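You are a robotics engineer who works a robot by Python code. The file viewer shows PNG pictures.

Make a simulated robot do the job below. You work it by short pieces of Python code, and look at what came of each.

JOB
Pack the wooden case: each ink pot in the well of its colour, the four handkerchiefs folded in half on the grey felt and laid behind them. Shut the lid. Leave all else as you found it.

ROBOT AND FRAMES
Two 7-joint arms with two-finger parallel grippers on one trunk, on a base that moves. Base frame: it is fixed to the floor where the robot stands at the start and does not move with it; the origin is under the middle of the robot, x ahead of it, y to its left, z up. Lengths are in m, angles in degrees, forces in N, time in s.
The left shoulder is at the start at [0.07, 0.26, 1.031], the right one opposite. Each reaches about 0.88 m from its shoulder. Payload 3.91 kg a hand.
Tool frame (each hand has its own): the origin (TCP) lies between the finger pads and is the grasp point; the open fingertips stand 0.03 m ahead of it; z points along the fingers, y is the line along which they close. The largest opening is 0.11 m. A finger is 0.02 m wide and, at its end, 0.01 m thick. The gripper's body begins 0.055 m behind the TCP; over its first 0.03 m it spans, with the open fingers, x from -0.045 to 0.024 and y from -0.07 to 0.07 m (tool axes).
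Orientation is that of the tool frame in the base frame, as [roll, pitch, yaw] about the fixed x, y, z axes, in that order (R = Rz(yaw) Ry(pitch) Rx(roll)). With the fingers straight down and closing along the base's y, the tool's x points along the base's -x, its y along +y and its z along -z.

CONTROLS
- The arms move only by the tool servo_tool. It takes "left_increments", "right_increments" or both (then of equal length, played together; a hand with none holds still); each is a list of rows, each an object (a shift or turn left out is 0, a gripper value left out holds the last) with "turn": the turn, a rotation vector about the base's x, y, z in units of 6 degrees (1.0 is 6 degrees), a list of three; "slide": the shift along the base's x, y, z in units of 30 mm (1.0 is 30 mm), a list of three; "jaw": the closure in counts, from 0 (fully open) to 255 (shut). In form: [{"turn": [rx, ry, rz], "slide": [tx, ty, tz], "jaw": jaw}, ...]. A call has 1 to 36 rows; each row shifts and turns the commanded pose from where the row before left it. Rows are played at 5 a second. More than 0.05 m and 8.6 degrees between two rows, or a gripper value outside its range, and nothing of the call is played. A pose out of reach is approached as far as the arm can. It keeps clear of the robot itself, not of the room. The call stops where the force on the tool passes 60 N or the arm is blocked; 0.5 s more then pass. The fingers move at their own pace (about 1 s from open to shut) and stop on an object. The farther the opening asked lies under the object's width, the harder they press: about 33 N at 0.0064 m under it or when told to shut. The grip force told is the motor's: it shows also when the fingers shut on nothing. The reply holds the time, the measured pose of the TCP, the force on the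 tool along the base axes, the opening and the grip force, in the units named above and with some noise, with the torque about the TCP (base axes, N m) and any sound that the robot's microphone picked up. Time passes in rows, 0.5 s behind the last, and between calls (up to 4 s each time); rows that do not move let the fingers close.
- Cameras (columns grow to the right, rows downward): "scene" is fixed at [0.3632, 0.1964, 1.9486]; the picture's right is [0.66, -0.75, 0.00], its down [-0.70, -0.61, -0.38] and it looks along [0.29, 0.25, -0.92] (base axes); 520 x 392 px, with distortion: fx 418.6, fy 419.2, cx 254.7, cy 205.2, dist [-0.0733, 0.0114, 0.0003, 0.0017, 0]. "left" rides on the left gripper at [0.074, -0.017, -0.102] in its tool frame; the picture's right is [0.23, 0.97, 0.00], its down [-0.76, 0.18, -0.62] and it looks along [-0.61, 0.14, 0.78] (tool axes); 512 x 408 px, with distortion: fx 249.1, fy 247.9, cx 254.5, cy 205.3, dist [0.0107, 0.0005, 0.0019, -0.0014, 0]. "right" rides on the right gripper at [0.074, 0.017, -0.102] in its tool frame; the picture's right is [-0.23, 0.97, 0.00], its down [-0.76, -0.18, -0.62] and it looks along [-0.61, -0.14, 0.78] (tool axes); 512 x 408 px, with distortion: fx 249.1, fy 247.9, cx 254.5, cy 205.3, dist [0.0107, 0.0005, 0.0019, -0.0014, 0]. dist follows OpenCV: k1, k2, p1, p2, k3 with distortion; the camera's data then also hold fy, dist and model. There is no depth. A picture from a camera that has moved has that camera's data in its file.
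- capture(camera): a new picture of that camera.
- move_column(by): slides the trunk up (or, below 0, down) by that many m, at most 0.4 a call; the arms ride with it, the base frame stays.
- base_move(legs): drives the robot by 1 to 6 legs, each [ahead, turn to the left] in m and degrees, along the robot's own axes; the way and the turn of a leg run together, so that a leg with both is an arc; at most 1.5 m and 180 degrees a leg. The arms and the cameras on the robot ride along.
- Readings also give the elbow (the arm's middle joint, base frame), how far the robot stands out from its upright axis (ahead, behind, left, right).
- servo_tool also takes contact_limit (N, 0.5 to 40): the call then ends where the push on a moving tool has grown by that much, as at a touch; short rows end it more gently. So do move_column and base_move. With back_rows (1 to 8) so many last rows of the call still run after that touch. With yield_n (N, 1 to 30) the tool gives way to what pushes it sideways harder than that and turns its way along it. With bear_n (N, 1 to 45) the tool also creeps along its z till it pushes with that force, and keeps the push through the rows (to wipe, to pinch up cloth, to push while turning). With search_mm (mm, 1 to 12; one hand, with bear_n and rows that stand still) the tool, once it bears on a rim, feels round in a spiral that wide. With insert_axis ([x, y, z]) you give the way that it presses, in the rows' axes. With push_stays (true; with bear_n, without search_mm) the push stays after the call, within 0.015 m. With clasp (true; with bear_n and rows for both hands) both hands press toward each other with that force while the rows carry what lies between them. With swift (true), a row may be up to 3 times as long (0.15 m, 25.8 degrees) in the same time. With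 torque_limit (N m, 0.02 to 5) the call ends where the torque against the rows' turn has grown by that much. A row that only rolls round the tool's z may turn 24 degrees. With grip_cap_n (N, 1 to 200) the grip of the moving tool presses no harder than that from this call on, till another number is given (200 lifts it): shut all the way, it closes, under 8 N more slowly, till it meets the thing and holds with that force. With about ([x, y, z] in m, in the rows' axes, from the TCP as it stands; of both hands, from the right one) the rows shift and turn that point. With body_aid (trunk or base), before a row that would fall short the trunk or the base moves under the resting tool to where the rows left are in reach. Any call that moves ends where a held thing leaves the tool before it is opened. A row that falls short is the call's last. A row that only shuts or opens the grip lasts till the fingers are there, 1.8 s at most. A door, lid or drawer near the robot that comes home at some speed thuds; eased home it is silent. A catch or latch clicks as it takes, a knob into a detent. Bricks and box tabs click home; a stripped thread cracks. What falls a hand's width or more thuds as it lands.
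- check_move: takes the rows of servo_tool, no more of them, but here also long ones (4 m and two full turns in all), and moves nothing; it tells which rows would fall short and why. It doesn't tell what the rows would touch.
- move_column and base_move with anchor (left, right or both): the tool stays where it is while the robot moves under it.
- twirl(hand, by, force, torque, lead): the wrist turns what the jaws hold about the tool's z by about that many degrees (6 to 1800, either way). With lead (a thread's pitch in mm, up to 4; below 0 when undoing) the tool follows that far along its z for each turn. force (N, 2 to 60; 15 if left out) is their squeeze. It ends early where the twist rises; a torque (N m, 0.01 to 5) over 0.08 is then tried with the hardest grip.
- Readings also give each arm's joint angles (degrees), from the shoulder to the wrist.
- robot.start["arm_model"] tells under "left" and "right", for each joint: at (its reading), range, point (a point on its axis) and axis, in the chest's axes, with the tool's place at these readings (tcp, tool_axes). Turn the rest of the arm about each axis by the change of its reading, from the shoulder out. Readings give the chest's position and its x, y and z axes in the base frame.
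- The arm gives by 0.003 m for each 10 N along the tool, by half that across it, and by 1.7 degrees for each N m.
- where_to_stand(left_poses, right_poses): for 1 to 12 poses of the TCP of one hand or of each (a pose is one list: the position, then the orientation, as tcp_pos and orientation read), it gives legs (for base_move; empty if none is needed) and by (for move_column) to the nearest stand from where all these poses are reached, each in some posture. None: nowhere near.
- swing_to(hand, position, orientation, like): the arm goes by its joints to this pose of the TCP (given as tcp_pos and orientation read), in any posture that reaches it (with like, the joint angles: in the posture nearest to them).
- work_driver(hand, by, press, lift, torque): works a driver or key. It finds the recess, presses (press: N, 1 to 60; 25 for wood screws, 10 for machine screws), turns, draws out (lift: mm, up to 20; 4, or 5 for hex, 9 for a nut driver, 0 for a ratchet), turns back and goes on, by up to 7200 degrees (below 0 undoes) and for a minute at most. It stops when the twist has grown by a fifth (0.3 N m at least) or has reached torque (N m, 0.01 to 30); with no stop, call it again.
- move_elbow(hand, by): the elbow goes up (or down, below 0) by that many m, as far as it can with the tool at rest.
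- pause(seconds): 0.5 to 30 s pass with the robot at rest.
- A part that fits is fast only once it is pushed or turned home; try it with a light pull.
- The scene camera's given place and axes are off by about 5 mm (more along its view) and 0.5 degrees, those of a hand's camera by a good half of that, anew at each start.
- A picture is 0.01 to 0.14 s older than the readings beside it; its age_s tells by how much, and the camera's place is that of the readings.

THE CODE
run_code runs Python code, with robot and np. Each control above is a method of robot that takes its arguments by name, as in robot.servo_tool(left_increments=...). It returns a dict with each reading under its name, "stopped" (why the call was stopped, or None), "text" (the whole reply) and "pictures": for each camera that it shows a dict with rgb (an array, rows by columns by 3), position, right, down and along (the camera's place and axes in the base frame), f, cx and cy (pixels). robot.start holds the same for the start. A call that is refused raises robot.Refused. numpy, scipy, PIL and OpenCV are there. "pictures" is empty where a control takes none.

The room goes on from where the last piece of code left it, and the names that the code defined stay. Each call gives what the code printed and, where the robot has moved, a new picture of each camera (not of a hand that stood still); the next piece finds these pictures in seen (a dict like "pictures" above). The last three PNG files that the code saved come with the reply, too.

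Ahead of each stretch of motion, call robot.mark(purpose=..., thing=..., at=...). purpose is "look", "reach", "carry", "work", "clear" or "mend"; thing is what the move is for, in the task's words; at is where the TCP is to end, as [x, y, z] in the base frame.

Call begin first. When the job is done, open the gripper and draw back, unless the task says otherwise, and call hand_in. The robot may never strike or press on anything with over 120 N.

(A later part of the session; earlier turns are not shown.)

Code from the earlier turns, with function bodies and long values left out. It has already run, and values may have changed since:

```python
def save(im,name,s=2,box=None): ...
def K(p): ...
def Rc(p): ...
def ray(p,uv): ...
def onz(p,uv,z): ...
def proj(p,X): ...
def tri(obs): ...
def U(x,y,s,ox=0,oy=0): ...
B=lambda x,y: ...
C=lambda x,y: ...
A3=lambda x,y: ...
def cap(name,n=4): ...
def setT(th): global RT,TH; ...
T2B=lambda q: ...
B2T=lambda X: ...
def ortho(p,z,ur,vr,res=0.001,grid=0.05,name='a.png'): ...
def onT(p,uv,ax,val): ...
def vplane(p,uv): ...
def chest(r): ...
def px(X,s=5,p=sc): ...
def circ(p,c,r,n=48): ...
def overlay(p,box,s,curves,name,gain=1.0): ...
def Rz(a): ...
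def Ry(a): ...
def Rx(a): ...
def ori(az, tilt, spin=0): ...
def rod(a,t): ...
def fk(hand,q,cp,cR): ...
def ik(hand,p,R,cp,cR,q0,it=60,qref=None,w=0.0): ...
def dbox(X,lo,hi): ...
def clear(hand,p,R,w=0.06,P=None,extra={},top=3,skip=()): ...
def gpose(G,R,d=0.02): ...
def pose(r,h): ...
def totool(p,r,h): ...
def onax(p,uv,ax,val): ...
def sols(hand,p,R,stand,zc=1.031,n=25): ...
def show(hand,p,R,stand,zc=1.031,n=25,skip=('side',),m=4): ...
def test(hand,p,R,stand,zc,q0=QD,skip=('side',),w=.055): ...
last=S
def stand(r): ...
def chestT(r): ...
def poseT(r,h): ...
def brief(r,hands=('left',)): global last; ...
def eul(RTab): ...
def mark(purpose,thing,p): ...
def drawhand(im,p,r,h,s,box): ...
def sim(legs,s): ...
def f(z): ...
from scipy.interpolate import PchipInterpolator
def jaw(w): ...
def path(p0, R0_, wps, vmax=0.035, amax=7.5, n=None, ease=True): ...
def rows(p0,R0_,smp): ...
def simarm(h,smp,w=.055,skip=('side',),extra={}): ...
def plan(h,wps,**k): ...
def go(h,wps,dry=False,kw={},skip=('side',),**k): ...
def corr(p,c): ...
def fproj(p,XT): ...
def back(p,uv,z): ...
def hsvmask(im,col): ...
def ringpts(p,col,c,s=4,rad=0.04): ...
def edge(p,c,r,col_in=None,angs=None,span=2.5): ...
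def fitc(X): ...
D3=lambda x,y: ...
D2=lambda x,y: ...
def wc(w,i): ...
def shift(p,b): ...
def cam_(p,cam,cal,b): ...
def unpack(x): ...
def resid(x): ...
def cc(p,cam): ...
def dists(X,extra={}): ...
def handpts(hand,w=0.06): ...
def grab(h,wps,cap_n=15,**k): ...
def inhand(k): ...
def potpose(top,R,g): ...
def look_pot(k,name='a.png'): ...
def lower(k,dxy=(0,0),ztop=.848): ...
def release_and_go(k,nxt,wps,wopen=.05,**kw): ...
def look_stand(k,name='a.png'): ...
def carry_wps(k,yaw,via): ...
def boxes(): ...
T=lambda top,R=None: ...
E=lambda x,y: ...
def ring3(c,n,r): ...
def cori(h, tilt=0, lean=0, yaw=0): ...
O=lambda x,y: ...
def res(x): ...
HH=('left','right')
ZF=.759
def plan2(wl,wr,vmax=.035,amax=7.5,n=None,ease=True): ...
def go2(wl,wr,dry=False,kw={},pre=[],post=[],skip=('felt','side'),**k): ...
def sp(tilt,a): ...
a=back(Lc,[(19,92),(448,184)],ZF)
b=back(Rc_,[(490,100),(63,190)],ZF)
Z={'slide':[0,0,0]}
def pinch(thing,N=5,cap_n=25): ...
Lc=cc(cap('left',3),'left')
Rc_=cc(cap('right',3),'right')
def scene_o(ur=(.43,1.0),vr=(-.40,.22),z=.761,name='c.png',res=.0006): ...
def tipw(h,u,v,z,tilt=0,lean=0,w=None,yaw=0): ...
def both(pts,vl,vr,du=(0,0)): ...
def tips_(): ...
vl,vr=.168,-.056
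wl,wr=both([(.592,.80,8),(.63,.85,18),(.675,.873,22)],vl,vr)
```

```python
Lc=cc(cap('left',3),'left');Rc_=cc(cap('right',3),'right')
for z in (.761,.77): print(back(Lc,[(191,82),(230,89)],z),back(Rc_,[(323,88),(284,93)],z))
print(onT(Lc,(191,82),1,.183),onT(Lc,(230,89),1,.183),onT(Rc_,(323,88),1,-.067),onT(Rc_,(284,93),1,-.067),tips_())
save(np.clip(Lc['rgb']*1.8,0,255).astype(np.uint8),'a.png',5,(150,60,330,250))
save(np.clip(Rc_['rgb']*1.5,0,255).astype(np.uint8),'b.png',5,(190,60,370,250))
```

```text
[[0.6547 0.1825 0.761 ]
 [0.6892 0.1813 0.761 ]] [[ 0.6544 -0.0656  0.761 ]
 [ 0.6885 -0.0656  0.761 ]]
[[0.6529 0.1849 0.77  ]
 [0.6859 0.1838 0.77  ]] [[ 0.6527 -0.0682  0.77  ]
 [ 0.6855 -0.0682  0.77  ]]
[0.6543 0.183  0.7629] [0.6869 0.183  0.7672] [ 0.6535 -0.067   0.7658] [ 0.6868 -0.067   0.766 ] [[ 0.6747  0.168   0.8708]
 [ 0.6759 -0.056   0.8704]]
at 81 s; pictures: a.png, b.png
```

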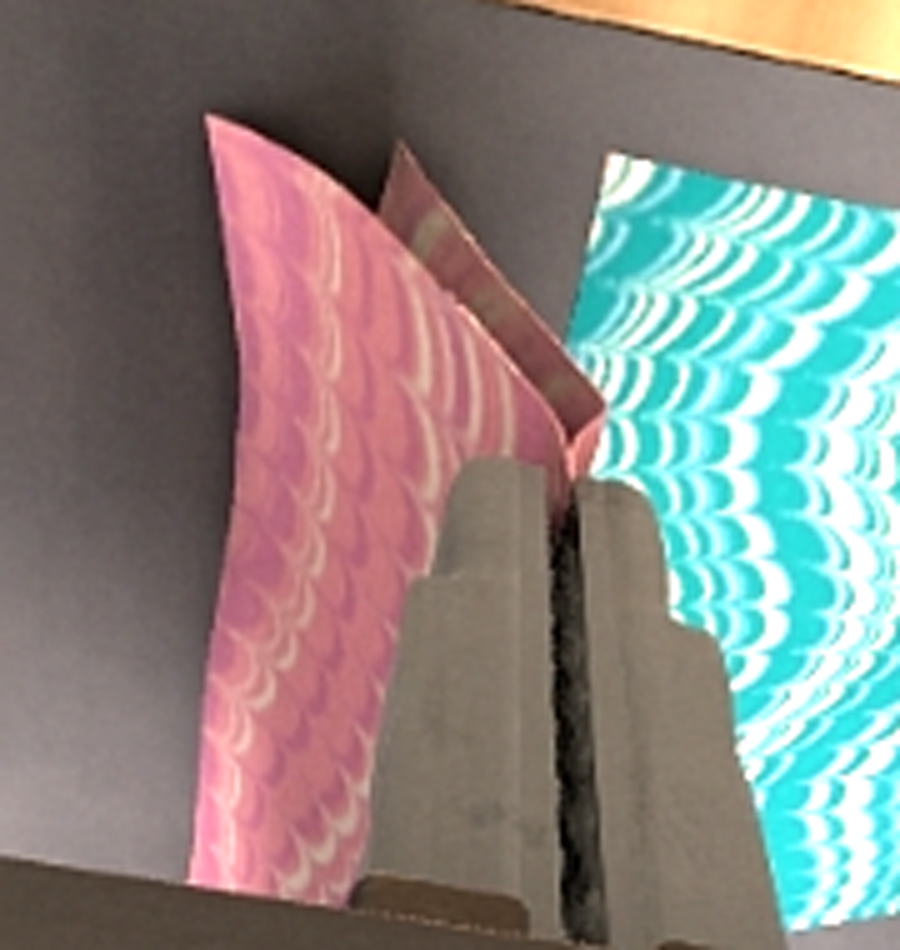

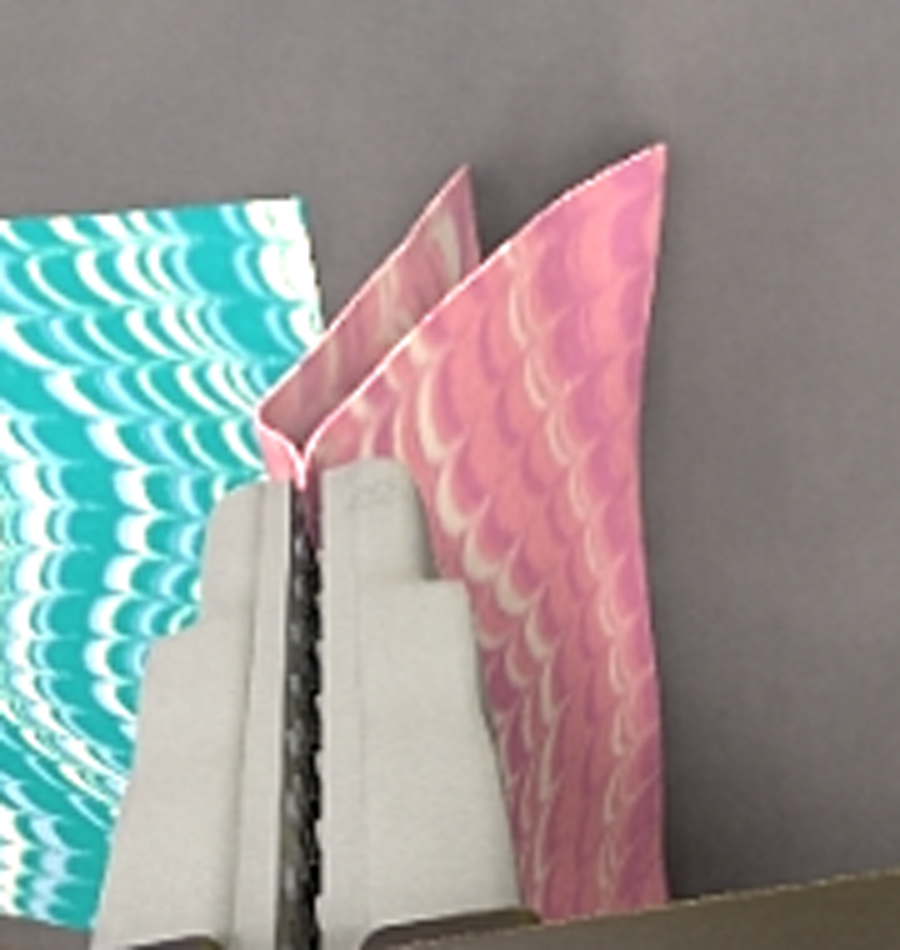

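```python
wl,wr=both([(.645,.875,24),(.61,.862,24),(.577,.83,21),(.553,.795,13),(.537,.767,2)],vl,vr)
mark('work','pink handkerchief',wl[-1][0])
r=go2(wl,wr,vmax=.024)
```

```text
10 rows [((0.105, 'cR', 'fing'), np.float64(0.0), array([  -7.,   -1.,  -15.,  118.,  -10., -110.,  -55.])), ((0.2, 'rail', 'body'), np.float64(0.0), array([   5.,   -4.,  -31.,  104.,   -4., -108.,  -66.]))] every row is in reach
stopped: None | t 83.7 stand [  0.1626   0.0783 -11.6   ] zc 1.2814 | sound []
  left p [0.5354 0.1674 0.7961] zax [ 0.038  0.002 -0.999] F [ 0.1 -0.1  0.3] w 0.0019 g 33.5 q [-7.0, -0.5, -15.5, 117.9, -10.2, -109.7, -54.0] elb [0.27 0.31 0.9 ]
  right p [ 0.5352 -0.0563  0.7969] zax [ 0.037 -0.005 -0.999] F [0.3 0.3 0.3] w 0.0019 g 32.7 q [5.0, -3.9, -31.0, 104.1, -5.4, -108.5, -65.4] elb [ 0.25 -0.16  0.91]
at 84 s; pictures: scene, right, left
```

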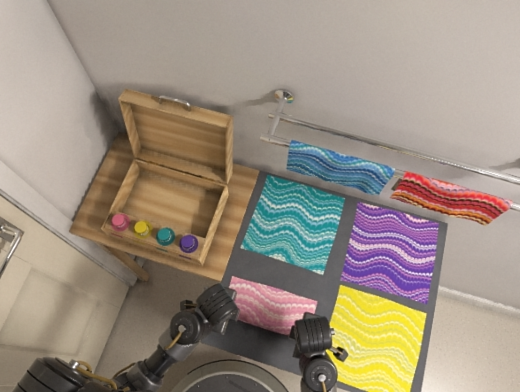

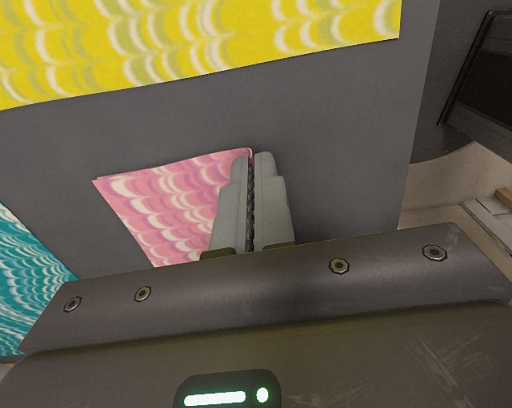

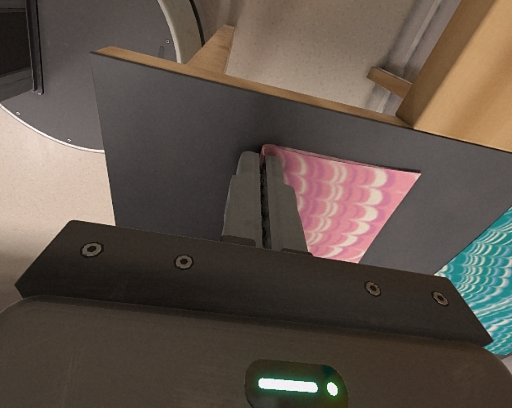

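```python
mark('work','pink handkerchief',poseT(last,'left')[0])
rw=[{'jaw':jaw(.024)},Z]
r=robot.servo_tool(left_increments=rw,right_increments=rw);brief(r,HH)
def zoom2(g=1.5):
    global Lc,Rc_
    Lc=cc(cap('left',3),'left');Rc_=cc(cap('right',3),'right')
    save(np.clip(Lc['rgb']*g,0,255).astype(np.uint8),'a.png',5,(190,100,450,260))
    save(np.clip(Rc_['rgb']*g*.85,0,255).astype(np.uint8),'b.png',5,(70,100,330,260))
zoom2()
```

```text
stopped: None | t 84.7 stand [  0.1626   0.0783 -11.6   ] zc 1.2814 | sound []
  left p [0.5358 0.1674 0.796 ] zax [ 0.031 -0.    -1.   ] F [0.1 0.3 0. ] w 0.024 g 0.1 q [-6.9, -0.9, -15.0, 117.7, -9.9, -110.0, -54.7] elb [0.27 0.31 0.9 ]
  right p [ 0.5354 -0.0564  0.7968] zax [ 0.035 -0.002 -0.999] F [ 0.4  0.2 -0.2] w 0.0238 g 0.1 q [4.9, -4.0, -30.7, 104.1, -5.3, -108.4, -65.7] elb [ 0.25 -0.16  0.91]
at 85 s; pictures: scene, right, left, a.png, b.png
```

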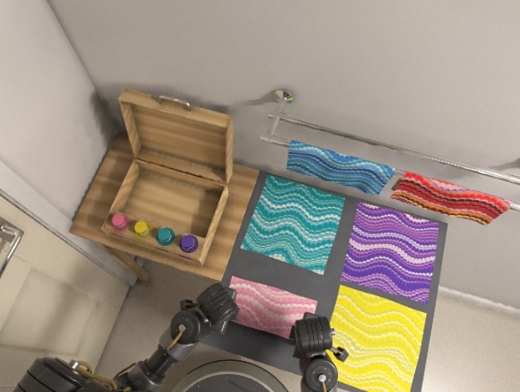

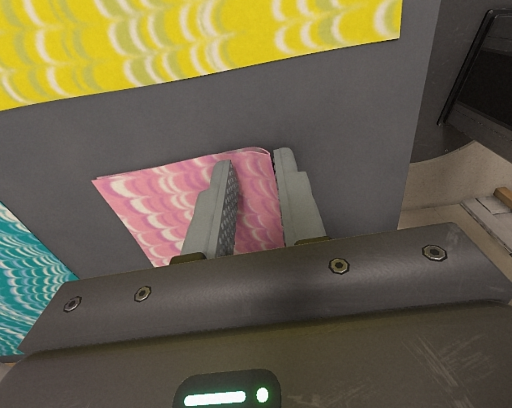

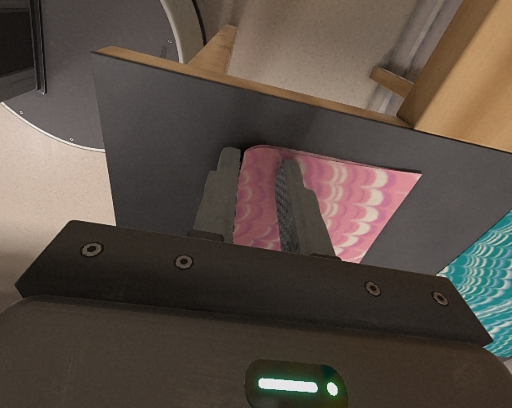

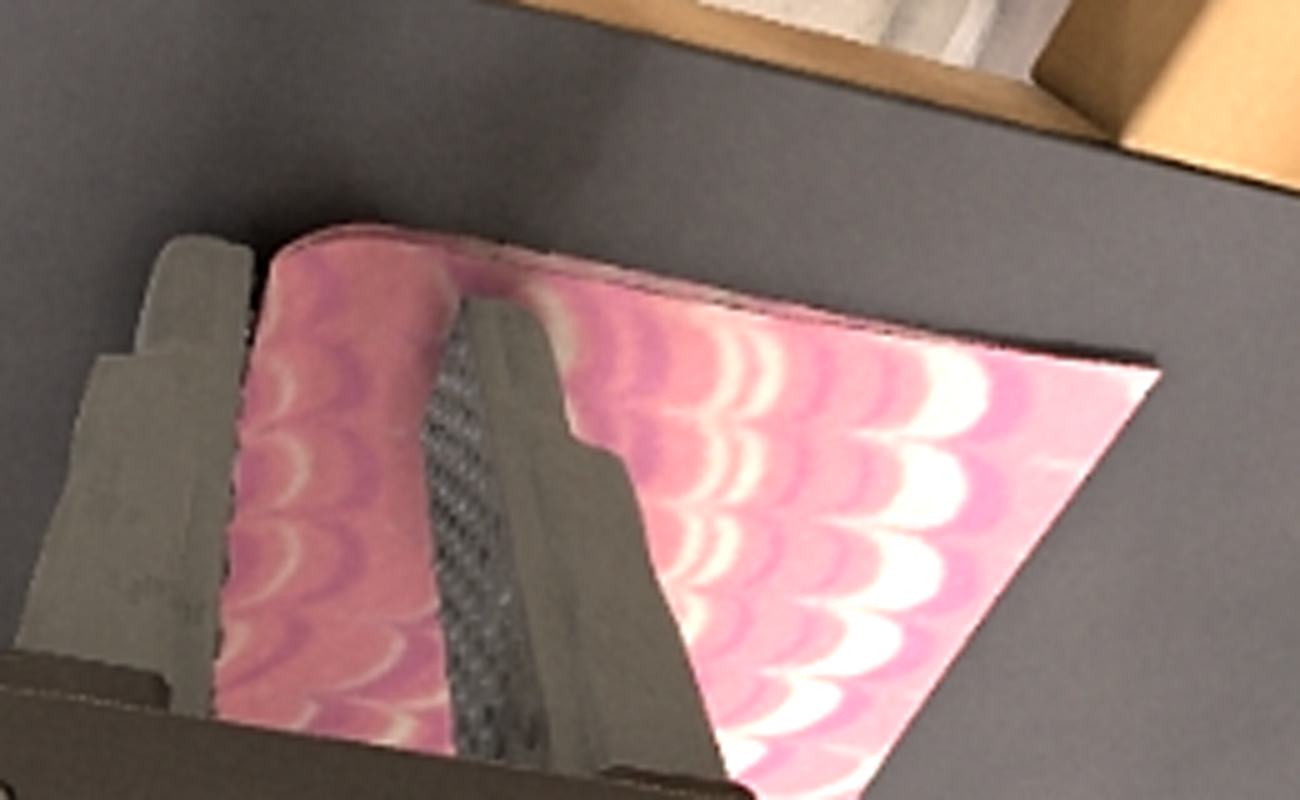

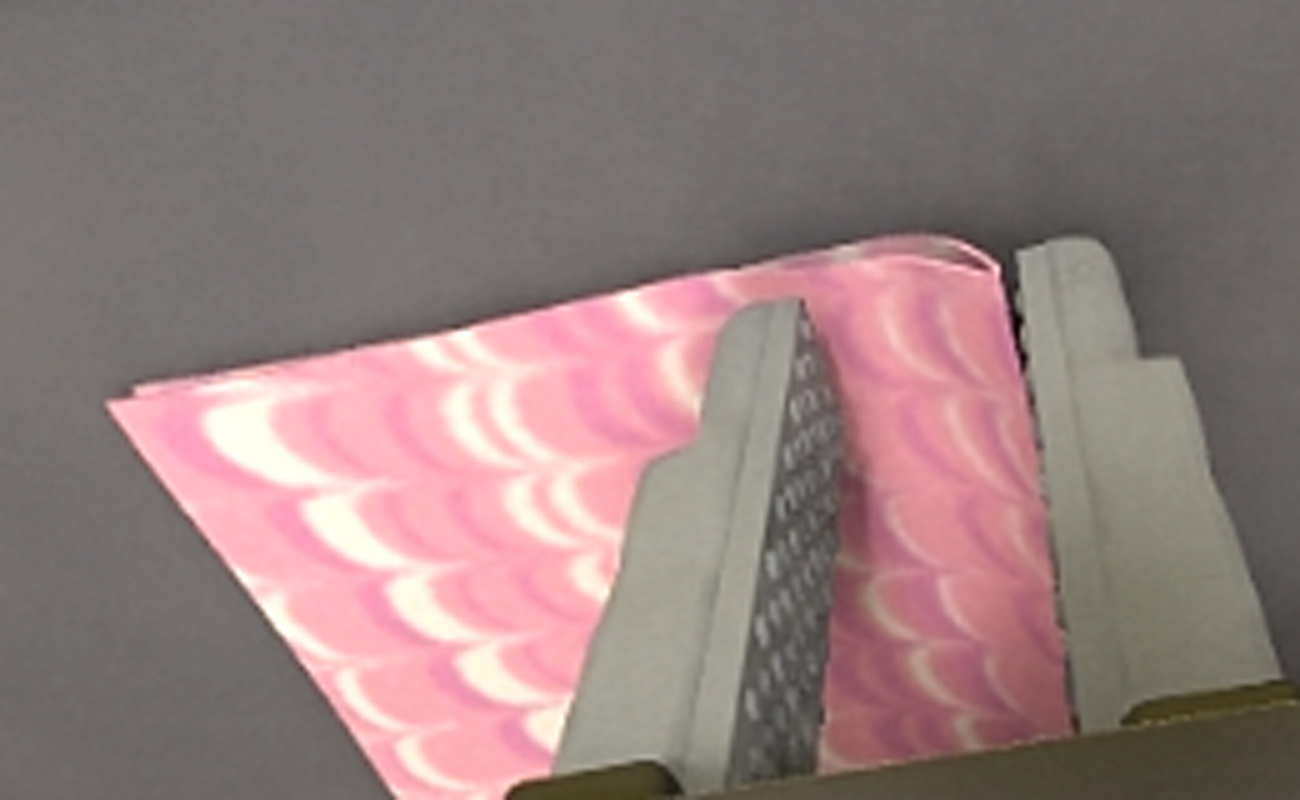

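```python
mark('clear','pink handkerchief',poseT(last,'left')[0]+[-.004,0,.002])
sl=lambda d:(T2B(d)/.03).tolist()
rw=[{'slide':sl([-.004,0,.002]),'jaw':jaw(.032)},Z,Z]
r=robot.servo_tool(left_increments=rw,right_increments=rw);brief(r,HH)
zoom2()
```

```text
stopped: None | t 85.4 stand [  0.1626   0.0783 -11.6   ] zc 1.2814 | sound []
  left p [0.5318 0.1676 0.7984] zax [ 0.031 -0.    -1.   ] F [-0.1  0.4  0. ] w 0.0319 g 0.1 q [-7.3, -0.8, -15.2, 118.6, -10.0, -110.4, -54.5] elb [0.26 0.31 0.9 ]
  right p [ 0.5316 -0.0563  0.7993] zax [ 0.037 -0.002 -0.999] F [ 0.6 -0.3 -0.3] w 0.0319 g 0.0 q [4.5, -3.8, -30.9, 105.0, -5.4, -109.0, -65.5] elb [ 0.24 -0.16  0.91]
at 85 s; pictures: scene, right, left, a.png, b.png
```

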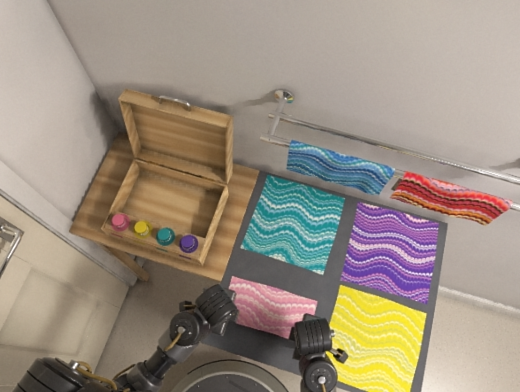

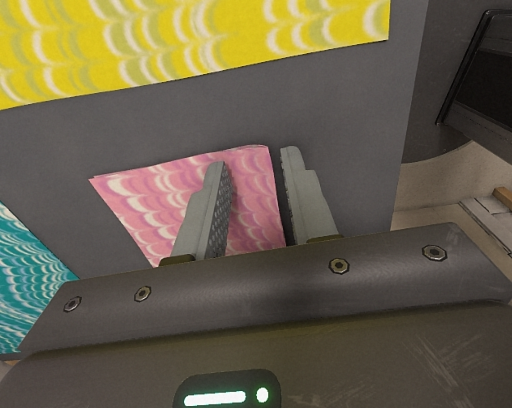

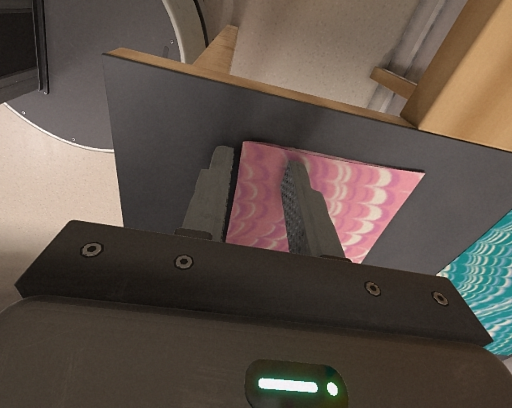

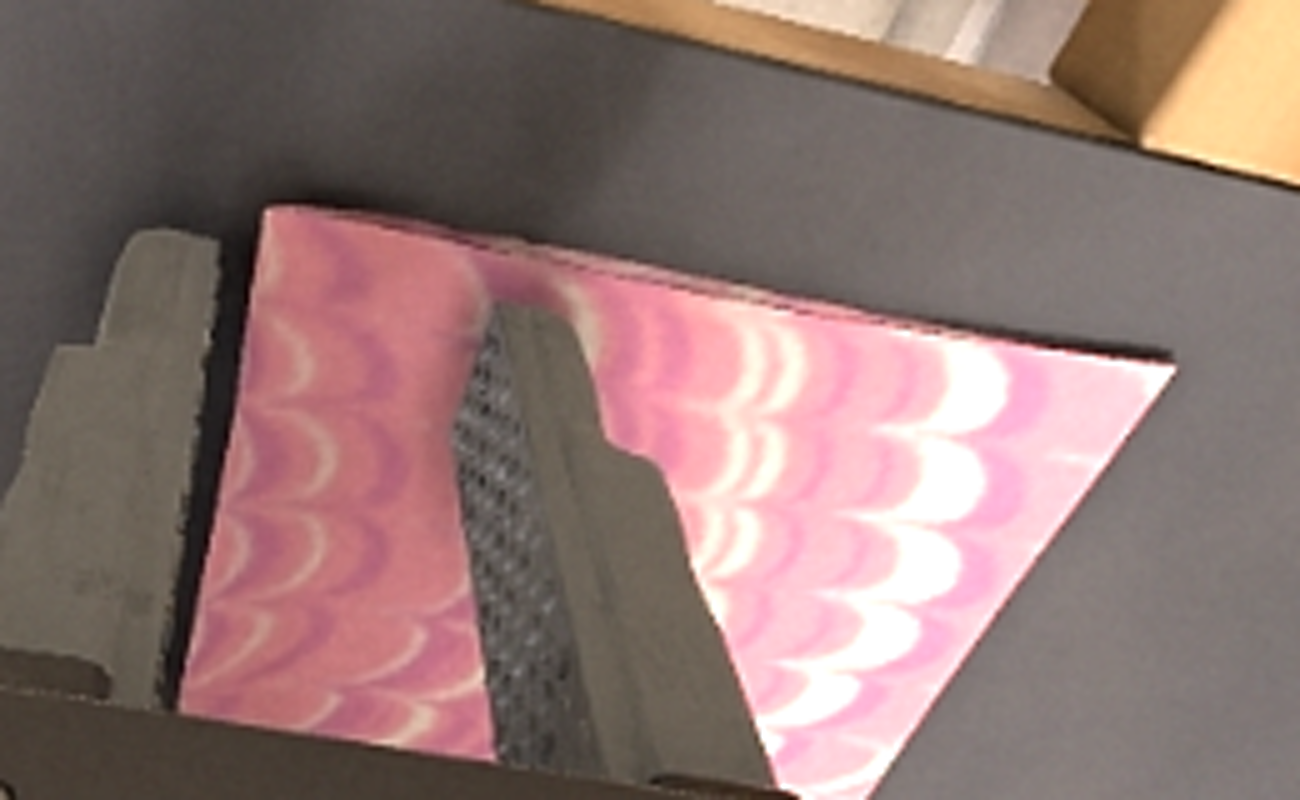

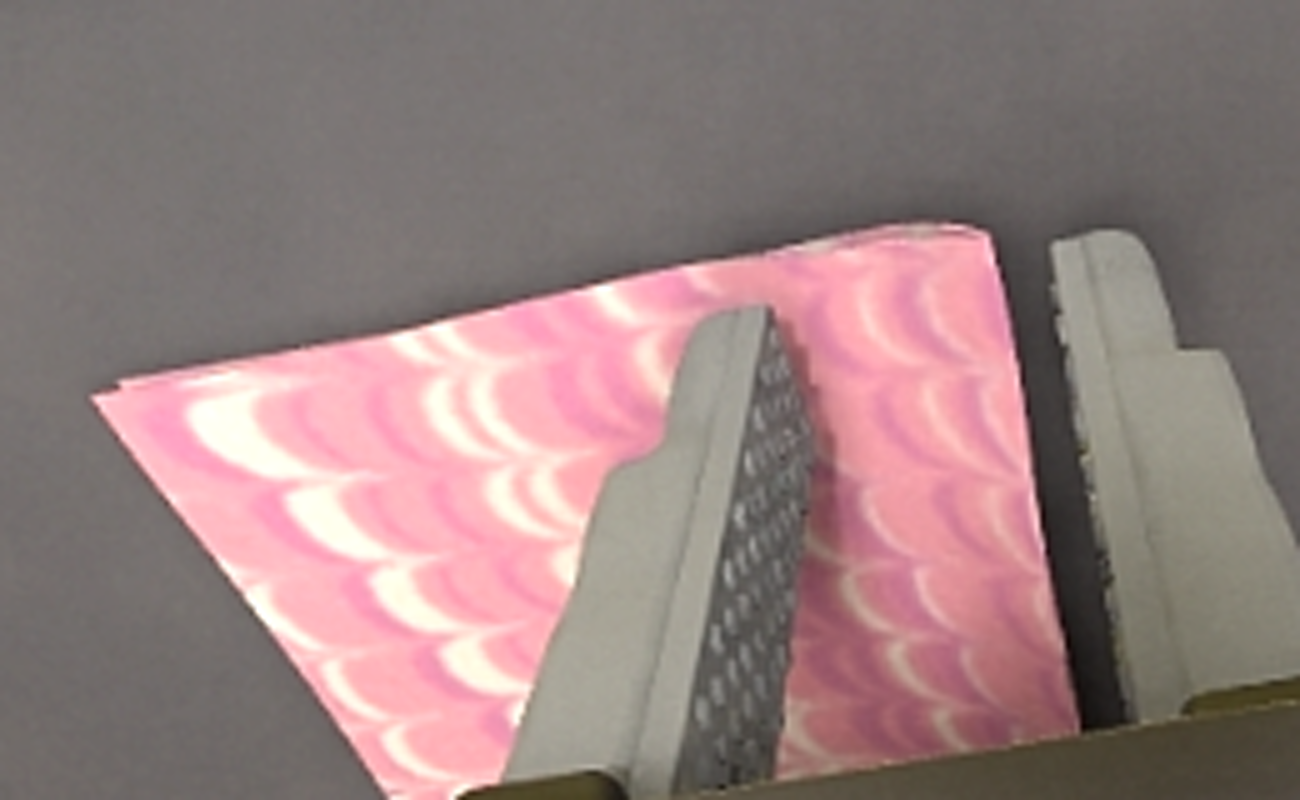

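```python
print(back(Lc,[U(265,210,5,190,100),U(1175,368,5,190,100)],.764),back(Rc_,[U(990,237,5,70,100),U(92,397,5,70,100)],.764),tips_())
mark('reach','pink handkerchief',poseT(last,'left')[0]+[.008,0,-.006])
rw=[Z,Z,Z,Z,{'slide':sl([-.003,0,-.003]),'jaw':jaw(.027)}]
r=robot.servo_tool(left_increments=rw,right_increments=rw);brief(r,HH)
def regrip(N=4):
    rw=[Z,Z,{'slide':sl([.0035,0,0]),'jaw':jaw(.020)},{'slide':sl([.003,0,0]),'jaw':jaw(.014)},{'slide':sl([.005,0,0]),'jaw':255},Z,Z]
    r=robot.servo_tool(left_increments=rw,right_increments=rw,bear_n=N);brief(r,HH);return r
r=regrip();zoom2()
```

```text
[[0.521  0.1807 0.764 ]
 [0.6407 0.1841 0.764 ]] [[ 0.5233 -0.0661  0.764 ]
 [ 0.6431 -0.0674  0.764 ]] [[ 0.5327  0.1676  0.7684]
 [ 0.5327 -0.0564  0.7693]]
stopped: None | t 86.9 stand [  0.1626   0.0783 -11.6   ] zc 1.2814 | sound []
  left p [0.5288 0.1676 0.7952] zax [ 0.03 -0.   -1.  ] F [0.2 0.1 0.5] w 0.027 g 0.1 q [-7.8, -0.6, -15.5, 118.5, -10.1, -109.8, -54.1] elb [0.26 0.31 0.9 ]
  right p [ 0.5285 -0.0563  0.7961] zax [ 0.035 -0.002 -0.999] F [ 0.5  0.1 -0.3] w 0.0267 g 0.0 q [4.0, -3.5, -31.1, 105.1, -5.4, -108.5, -65.2] elb [ 0.24 -0.16  0.91]
stopped: None | t 88.8 stand [  0.1626   0.0783 -11.6   ] zc 1.2815 | sound []
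  left p [0.5404 0.1676 0.7919] zax [ 0.038  0.002 -0.999] F [-0.1  0.6  3.4] w 0.0019 g 33.0 q [-6.5, -0.5, -15.0, 116.6, -10.1, -108.9, -54.5] elb [0.27 0.31 0.9 ]
  right p [ 0.5403 -0.0559  0.7928] zax [ 0.035  0.    -0.999] F [0.6 0.5 2. ] w 0.0019 g 32.8 q [5.3, -4.2, -30.3, 102.6, -5.5, -107.5, -65.8] elb [ 0.25 -0.16  0.91]
at 89 s; pictures: scene, right, left, a.png, b.png
```

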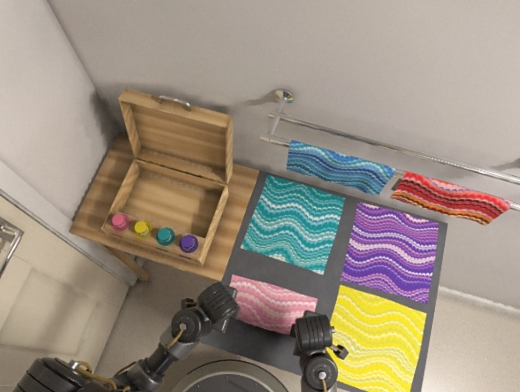

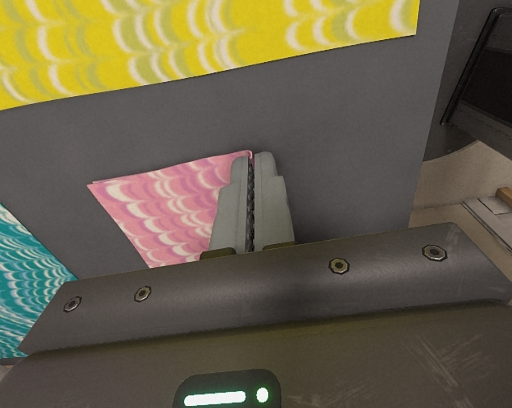

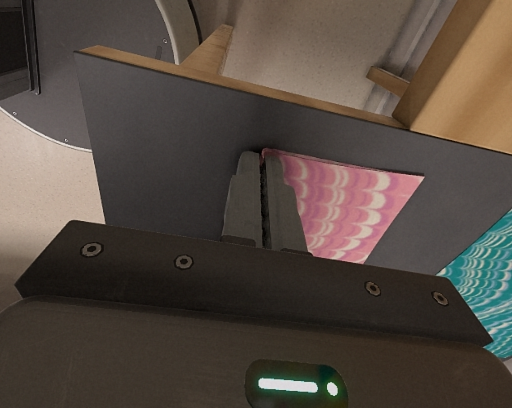

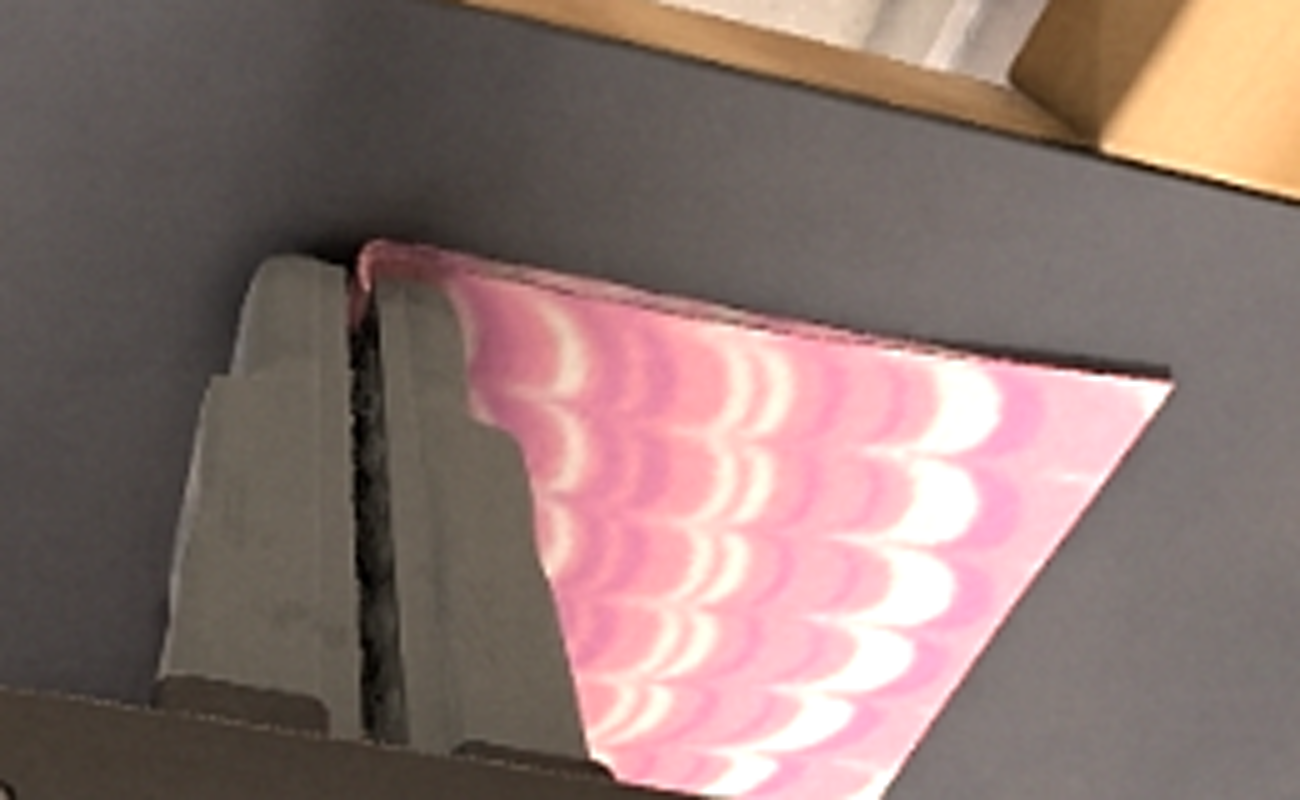

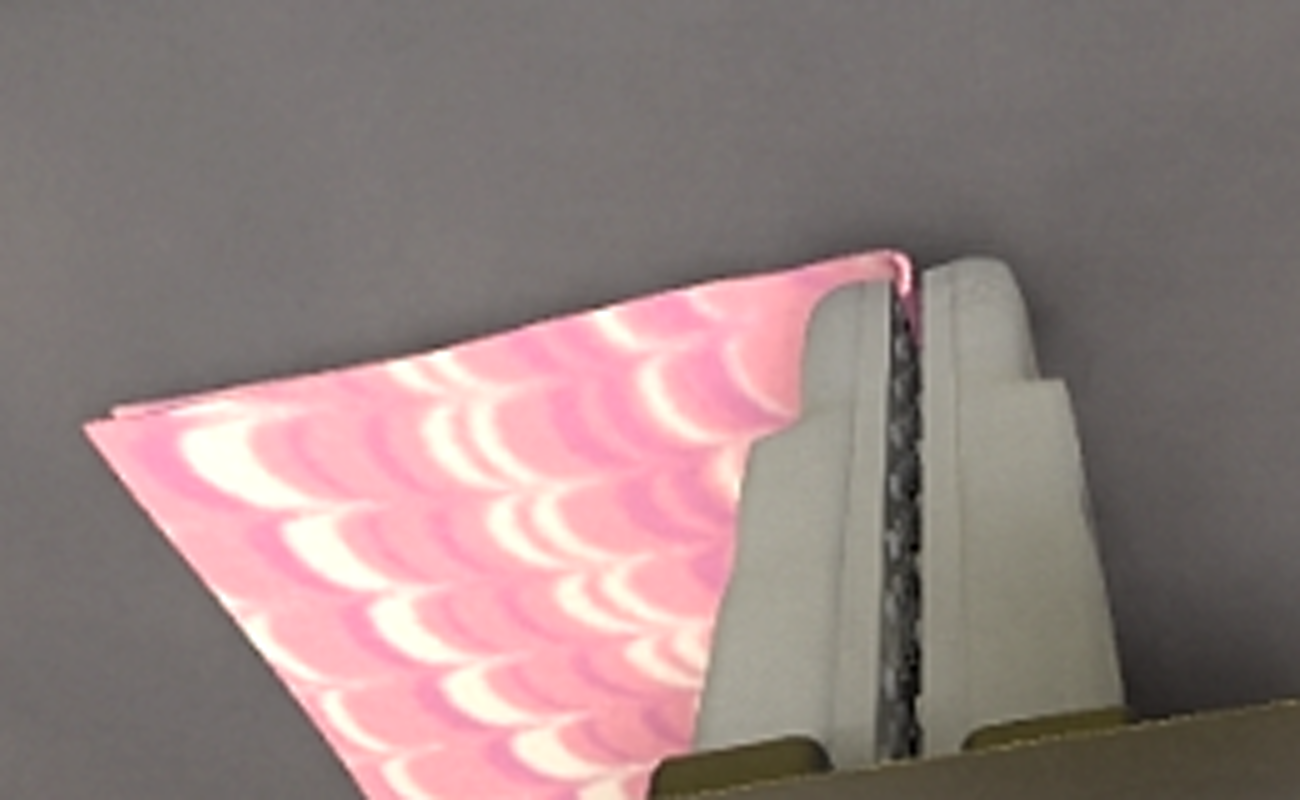

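```python
VC=.424;half=.112
for hd in (14,17,20):
  for lean in (0,10):
    st=np.array([*stand(last)[:2],hd]);print('hd',hd,'lean',lean)
    for nm,u,z,tilt in (('start',.853,.872,36),('end',.753,.786,11)):
        for h,v in (('left',VC+half),('right',VC-half)):
            p,R,_=tipw(h,u,v,z,tilt,lean);print('   ',nm,h,*test(h,p,R,st,1.281,q0=np.array([35,0,-10,50,0,-70,-70.]),skip=('felt','side'),w=.004 if nm=='start' else .03))
```

```text
hd 14 lean 0
    start left [ 43   4   9  56 -25 -64 -89] 0.0 [0.43 0.44 1.03] [(0.039, 'lid', 'fing'), (0.042, 'cL', 'fing')]
    start right [ 55 -21 -50  33   7 -67 -32] 0.0001 [0.54 0.07 1.1 ] [(0.039, 'lid', 'fing'), (0.042, 'cR', 'fing')]
    end left [ 40   5   8  53 -23 -83 -90] 0.0 [0.42 0.45 1.01] [(0.004, 'cF', 'fing'), (0.009, 'pot_pink', 'body')]
    end right [ 54 -21 -36  25 -33 -71  -5] 0.0178 [0.54 0.06 1.1 ] [(0.004, 'cF', 'fing'), (0.009, 'pot_purple', 'body')]
hd 14 lean 10
    start left [ 41   7  -5  61 -17 -63 -87] 0.0 [0.42 0.46 1.02] [(0.04, 'lid', 'fing'), (0.044, 'cL', 'fing')]
    start right [ 47 -20 -39  44  21 -63 -50] 0.0 [0.52 0.05 1.06] [(0.038, 'lid', 'fing'), (0.042, 'cR', 'fing')]
    end left [ 38   7  -7  58 -16 -82 -87] 0.0 [0.41 0.45 1.  ] [(0.004, 'cF', 'fing'), (0.006, 'pot_pink', 'body')]
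    end right [ 42 -21 -26  43  -5 -73 -37] 0.0 [0.5  0.05 1.04] [(0.004, 'cF', 'fing'), (0.009, 'pot_purple', 'body')]
hd 17 lean 0
    start left [ 46   2   5  51 -23 -62 -89] 0.0 [0.43 0.45 1.04] [(0.039, 'lid', 'fing'), (0.042, 'cL', 'fing')]
    start right [ 51 -19 -46  39  23 -69 -48] 0.0 [0.54 0.07 1.08] [(0.039, 'lid', 'fing'), (0.042, 'cR', 'fing')]
    end left [ 44   3   3  47 -22 -80 -89] 0.0 [0.42 0.45 1.03] [(0.004, 'cF', 'fing'), (0.009, 'pot_pink', 'body')]
    end right [ 47 -21 -31  35  -3 -78 -34] 0.0001 [0.52 0.07 1.06] [(0.004, 'cF', 'fing'), (0.009, 'pot_purple', 'body')]
hd 17 lean 10
    start left [ 44   5  -9  56 -16 -61 -87] 0.0 [0.42 0.46 1.03] [(0.04, 'lid', 'fing'), (0.044, 'cL', 'fing')]
    start right [ 45 -16 -39  50  23 -66 -50] 0.0 [0.53 0.05 1.04] [(0.038, 'lid', 'fing'), (0.042, 'cR', 'fing')]
    end left [ 41   5 -10  53 -16 -80 -86] 0.0 [0.41 0.45 1.02] [(0.004, 'cF', 'fing'), (0.006, 'pot_pink', 'body')]
    end right [ 38 -21 -22  49  12 -76 -54] 0.0 [0.49 0.06 1.02] [(0.004, 'cF', 'fing'), (0.009, 'pot_purple', 'body')]
hd 20 lean 0
    start left [ 50   0   1  45 -22 -58 -89] 0.0 [0.43 0.45 1.06] [(0.039, 'lid', 'fing'), (0.042, 'cL', 'fing')]
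    start right [ 49 -14 -46  46  25 -74 -49] 0.0 [0.55 0.06 1.06] [(0.039, 'lid', 'fing'), (0.042, 'cR', 'fing')]
    end left [ 47   1   0  40 -21 -76 -89] 0.0 [0.42 0.46 1.05] [(0.004, 'cF', 'fing'), (0.009, 'pot_pink', 'body')]
    end right [ 43 -20 -29  42  16 -81 -52] 0.0 [0.51 0.08 1.04] [(0.004, 'cF', 'fing'), (0.009, 'pot_purple', 'body')]
hd 20 lean 10
    start left [ 48   2 -12  50 -15 -58 -87] 0.0 [0.42 0.46 1.05] [(0.04, 'lid', 'fing'), (0.044, 'cL', 'fing')]
    start right [ 43 -12 -39  56  25 -69 -50] 0.0 [0.53 0.04 1.03] [(0.038, 'lid', 'fing'), (0.042, 'cR', 'fing')]
    end left [ 45   2 -14  46 -15 -77 -86] 0.0 [0.41 0.45 1.03] [(0.004, 'cF', 'fing'), (0.006, 'pot_pink', 'body')]
    end right [ 36 -18 -22  55  13 -79 -54] 0.0 [0.49 0.06 1.01] [(0.004, 'cF', 'fing'), (0.009, 'pot_purple', 'body')]
at 89 s; pictures: none, as the robot has not moved
```

```python
wl,wr=both([(.553,.815,14),(.60,.875,28),(.685,.968,38)],vl,vr)
mark('carry','pink handkerchief',wl[-1][0])
r=go2(wl,wr,vmax=.03)
if r and r['stopped'] is None:
    mark('carry','pink handkerchief',[.55,.43,.99])
    r=robot.base_move(legs=[[0,20-stand(last)[2]]]);brief(r,HH);print(tips_())
```

```text
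11 rows [((0.109, 'cF', 'body'), np.float64(0.0001), array([  14.,    8.,  -21.,  133.,  -20., -113.,  -40.])), ((0.184, 'rail', 'fing'), np.float64(0.0001), array([  25.,    0.,  -38.,  117.,  -10., -103.,  -53.]))] every row is in reach
stopped: None | t 92.0 stand [  0.1626   0.0783 -11.6   ] zc 1.2807 | sound []
  left p [0.6663 0.1676 0.9909] zax [ 0.613 -0.002 -0.79 ] F [-0.  -0.1  0.3] w 0.0019 g 33.3 q [11.3, -3.3, -8.1, 133.3, -36.5, -112.7, -40.3] elb [0.38 0.27 0.92]
  right p [ 0.6661 -0.0563  0.9907] zax [ 0.616  0.001 -0.788] F [ 0.5  0.6 -0.3] w 0.0019 g 33.4 q [24.4, -0.2, -37.2, 117.0, -10.6, -102.7, -52.7] elb [ 0.36 -0.21  0.95]
stopped: None | t 94.3 stand [ 0.1653  0.0767 20.5   ] zc 1.2807 | sound []
  left p [0.5431 0.4197 0.9902] zax [ 0.522  0.321 -0.79 ] F [ 0.1 -0.3  0.2] w 0.0019 g 32.8 q [11.3, -3.2, -8.2, 133.2, -36.5, -112.6, -40.2] elb [0.25 0.36 0.92]
  right p [0.661  0.2298 0.9906] zax [ 0.523  0.325 -0.788] F [ 0.2  0.4 -0.3] w 0.0019 g 33.6 q [24.4, -0.1, -37.2, 116.9, -10.6, -102.6, -52.6] elb [ 0.48 -0.06  0.95]
[[0.5588 0.4293 0.9665]
 [0.6767 0.2395 0.967 ]]
at 94 s; pictures: scene, right, left
```

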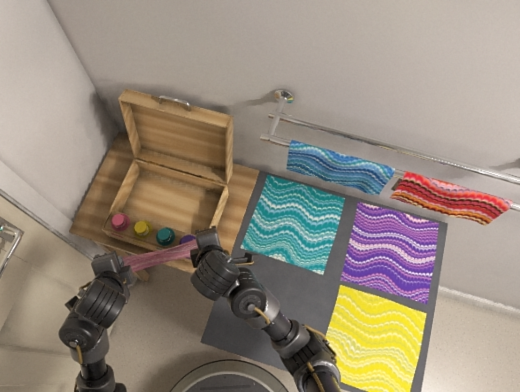

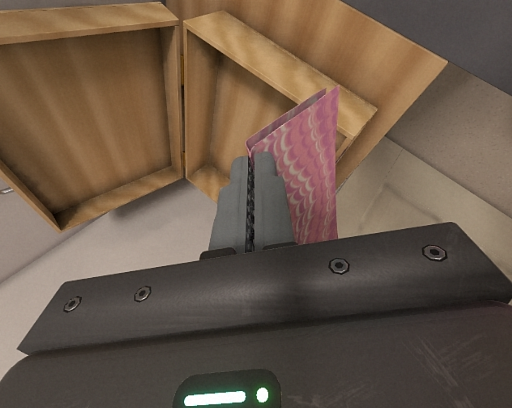

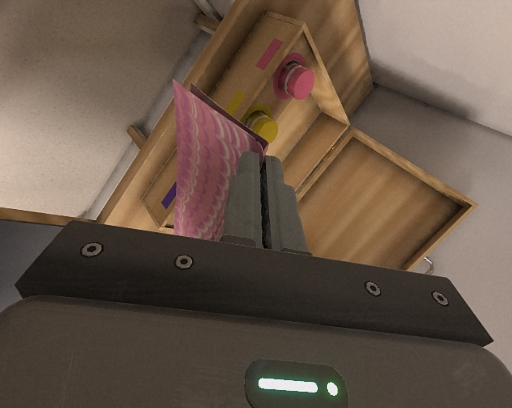

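```python
L8=cc(cap('left',3),'left');R8=cc(cap('right',3),'right')
def pairstate():
    t=tips_();c=t.mean(0);d=t[0]-t[1];yaw=np.degrees(np.arctan2(-d[0],d[1]))
    z=Rz(-yaw)@(poseT(last,'left')[1][:,2]+poseT(last,'right')[1][:,2])/2
    return np.array([*c,np.degrees(np.arcsin(z[0])),np.degrees(np.arctan2(z[1],-z[2])),yaw,np.linalg.norm(d[:2])])
def pairpose(s,h):
    u,v,z,tilt,lean,yaw,span=s;R=cori(h,tilt,lean,yaw);tip=np.array([u,v,z])+Rz(yaw)@np.array([0,span/2*(1 if h=='left' else -1),0]);return tip-.03*R[:,2],R
def pairplan(wps,vmax=.035,amax=7.5,w=None):
    s0=pairstate();Ss=[s0]
    for d in wps:
        s=Ss[-1].copy();s[:len(d)]=d;Ss.append(s)
    Ss=np.array(Ss);seg=[]
    for a,b in zip(Ss[:-1],Ss[1:]):
        seg.append(max(max(np.linalg.norm(pairpose(a,h)[0]-pairpose(b,h)[0]) for h in HH)/vmax,np.linalg.norm(b[3:6]-a[3:6])/amax,1e-3))
    s=np.r_[0,np.cumsum(seg)];n=int(np.ceil(s[-1]*1.1+1));wt=np.ones(n)
    if n>=3: wt[0]=.6;wt[-1]=.45
    t=np.cumsum(wt)/wt.sum()*s[-1];f=PchipInterpolator(s,Ss);smp={}
    for h in HH: smp[h]=[(*pairpose(f(min(x,s[-1])),h),w) for x in t]
    return {h+'_increments':rows(*poseT(last,h),smp[h]) for h in HH},smp
def pair(wps,thing=None,purpose='carry',dry=False,kw={},pre=[],post=[],skip=('felt','side'),**k):
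    a,smp=pairplan(wps,**k);c=robot.check_move(**a)['text']
    print(len(smp['left']),'rows',[simarm(h,smp[h],w=last[h+'_width'],skip=skip) for h in HH],c)
    if dry or 'fall short' in c: print('not moved');return None
    if thing: mark(purpose,thing,smp['left'][-1][0])
    r=robot.servo_tool(**{k_:pre+v+post for k_,v in a.items()},**kw);brief(r,HH);print('pair',pairstate());return r
print(pairstate())
def hang(h,cam,uvs):
    s=pairstate();Q=Rz(s[5]);o=[]
    for uv in uvs:
        a,d=ray(cam,uv);a=Q.T@(B2T(a)-s[:3]);d=Q.T@B2T(d);y=.125*(1 if h=='left' else -1);o.append(a+d*(y-a[1])/d[1])
    return np.array(o)
print(hang('left',L8,[(173,79),(190,84)]),hang('right',R8,[(338,85),(326,88)]))
r=pair([(.72,.40,.972,38,0,12),(.805,VC,.955,37,0,0),(.848,VC,.885,36,0,0)],'pink handkerchief',vmax=.036)
```

```text
[ 0.6177  0.3344  0.9667 37.9002 -0.0772 31.8562  0.2234]
[[-0.0016  0.125  -0.1179]
 [ 0.0083  0.125  -0.1077]] [[-0.0048 -0.125  -0.1069]
 [ 0.0023 -0.125  -0.1007]]
12 rows [((0.046, 'lid', 'fing'), np.float64(0.0001), array([ 48.,  -2.,   5.,  49., -19., -63., -94.])), ((0.046, 'lid', 'fing'), np.float64(0.0), array([ 51.,  -8., -51.,  54.,  -3., -80., -20.]))] every row is in reach
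stopped: None | t 98.1 stand [ 0.1653  0.0767 20.5   ] zc 1.281 | sound []
  left p [0.83   0.5354 0.9091] zax [ 0.592  0.001 -0.806] F [-0.  -0.1  0.4] w 0.0019 g 33.4 q [48.0, -1.6, 4.4, 49.6, -20.4, -62.2, -92.4] elb [0.42 0.44 1.05]
  right p [0.8302 0.312  0.9093] zax [ 0.593  0.002 -0.805] F [ 0.1  0.6 -0.3] w 0.0019 g 33.0 q [50.7, -8.2, -51.1, 54.2, 0.8, -80.0, -23.6] elb [0.57 0.04 1.06]
pair [ 0.8479  0.4238  0.885  36.3499  0.0626  0.065   0.2234]
at 98 s; pictures: scene, right, left
```

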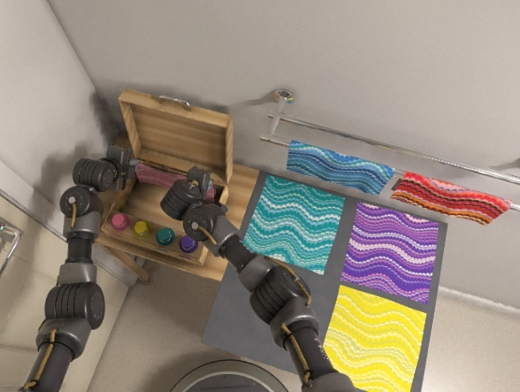

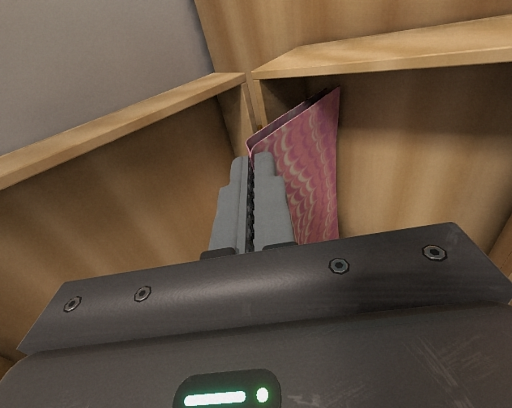

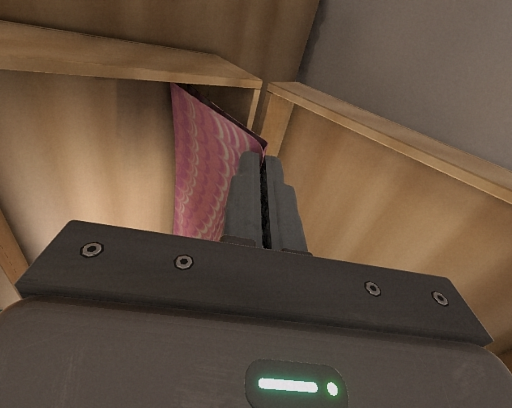

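```python
L9=cc(cap('left',3),'left');R9=cc(cap('right',3),'right')
def line(p,a,b,n=30): return fproj(p,np.linspace(a,b,n))
def caselines(p): return [line(p,[.649,.573,.828],[.885,.573,.828]),line(p,[.649,.275,.828],[.885,.275,.828]),line(p,[.712,.281,.764],[.712,.567,.764]),line(p,[.878,.281,.764],[.878,.567,.764]),line(p,[.649,.567,.828],[.885,.567,.828]),line(p,[.649,.281,.828],[.885,.281,.828])]
overlay(L9,(0,0,512,260),3,caselines(L9),'a.png',1.5);overlay(R9,(0,0,512,260),3,caselines(R9),'b.png',1.4)
lay=[(.865,VC,.871,36),(.835,VC,.864,33),(.80,VC,.843,27),(.773,VC,.813,18),(.760,VC,.786,9)]
pair(lay,vmax=.024,dry=True)
```

```text
9 rows [((0.011, 'pot_pink', 'body'), np.float64(0.0001), array([ 52.,   0.,  -2.,  31., -17., -74., -93.])), ((0.011, 'pot_purple', 'body'), np.float64(0.0001), array([ 46., -17., -27.,  39.,  -7., -81., -31.]))] every row is in reach
not moved
at 99 s; pictures: scene, a.png, b.png
```

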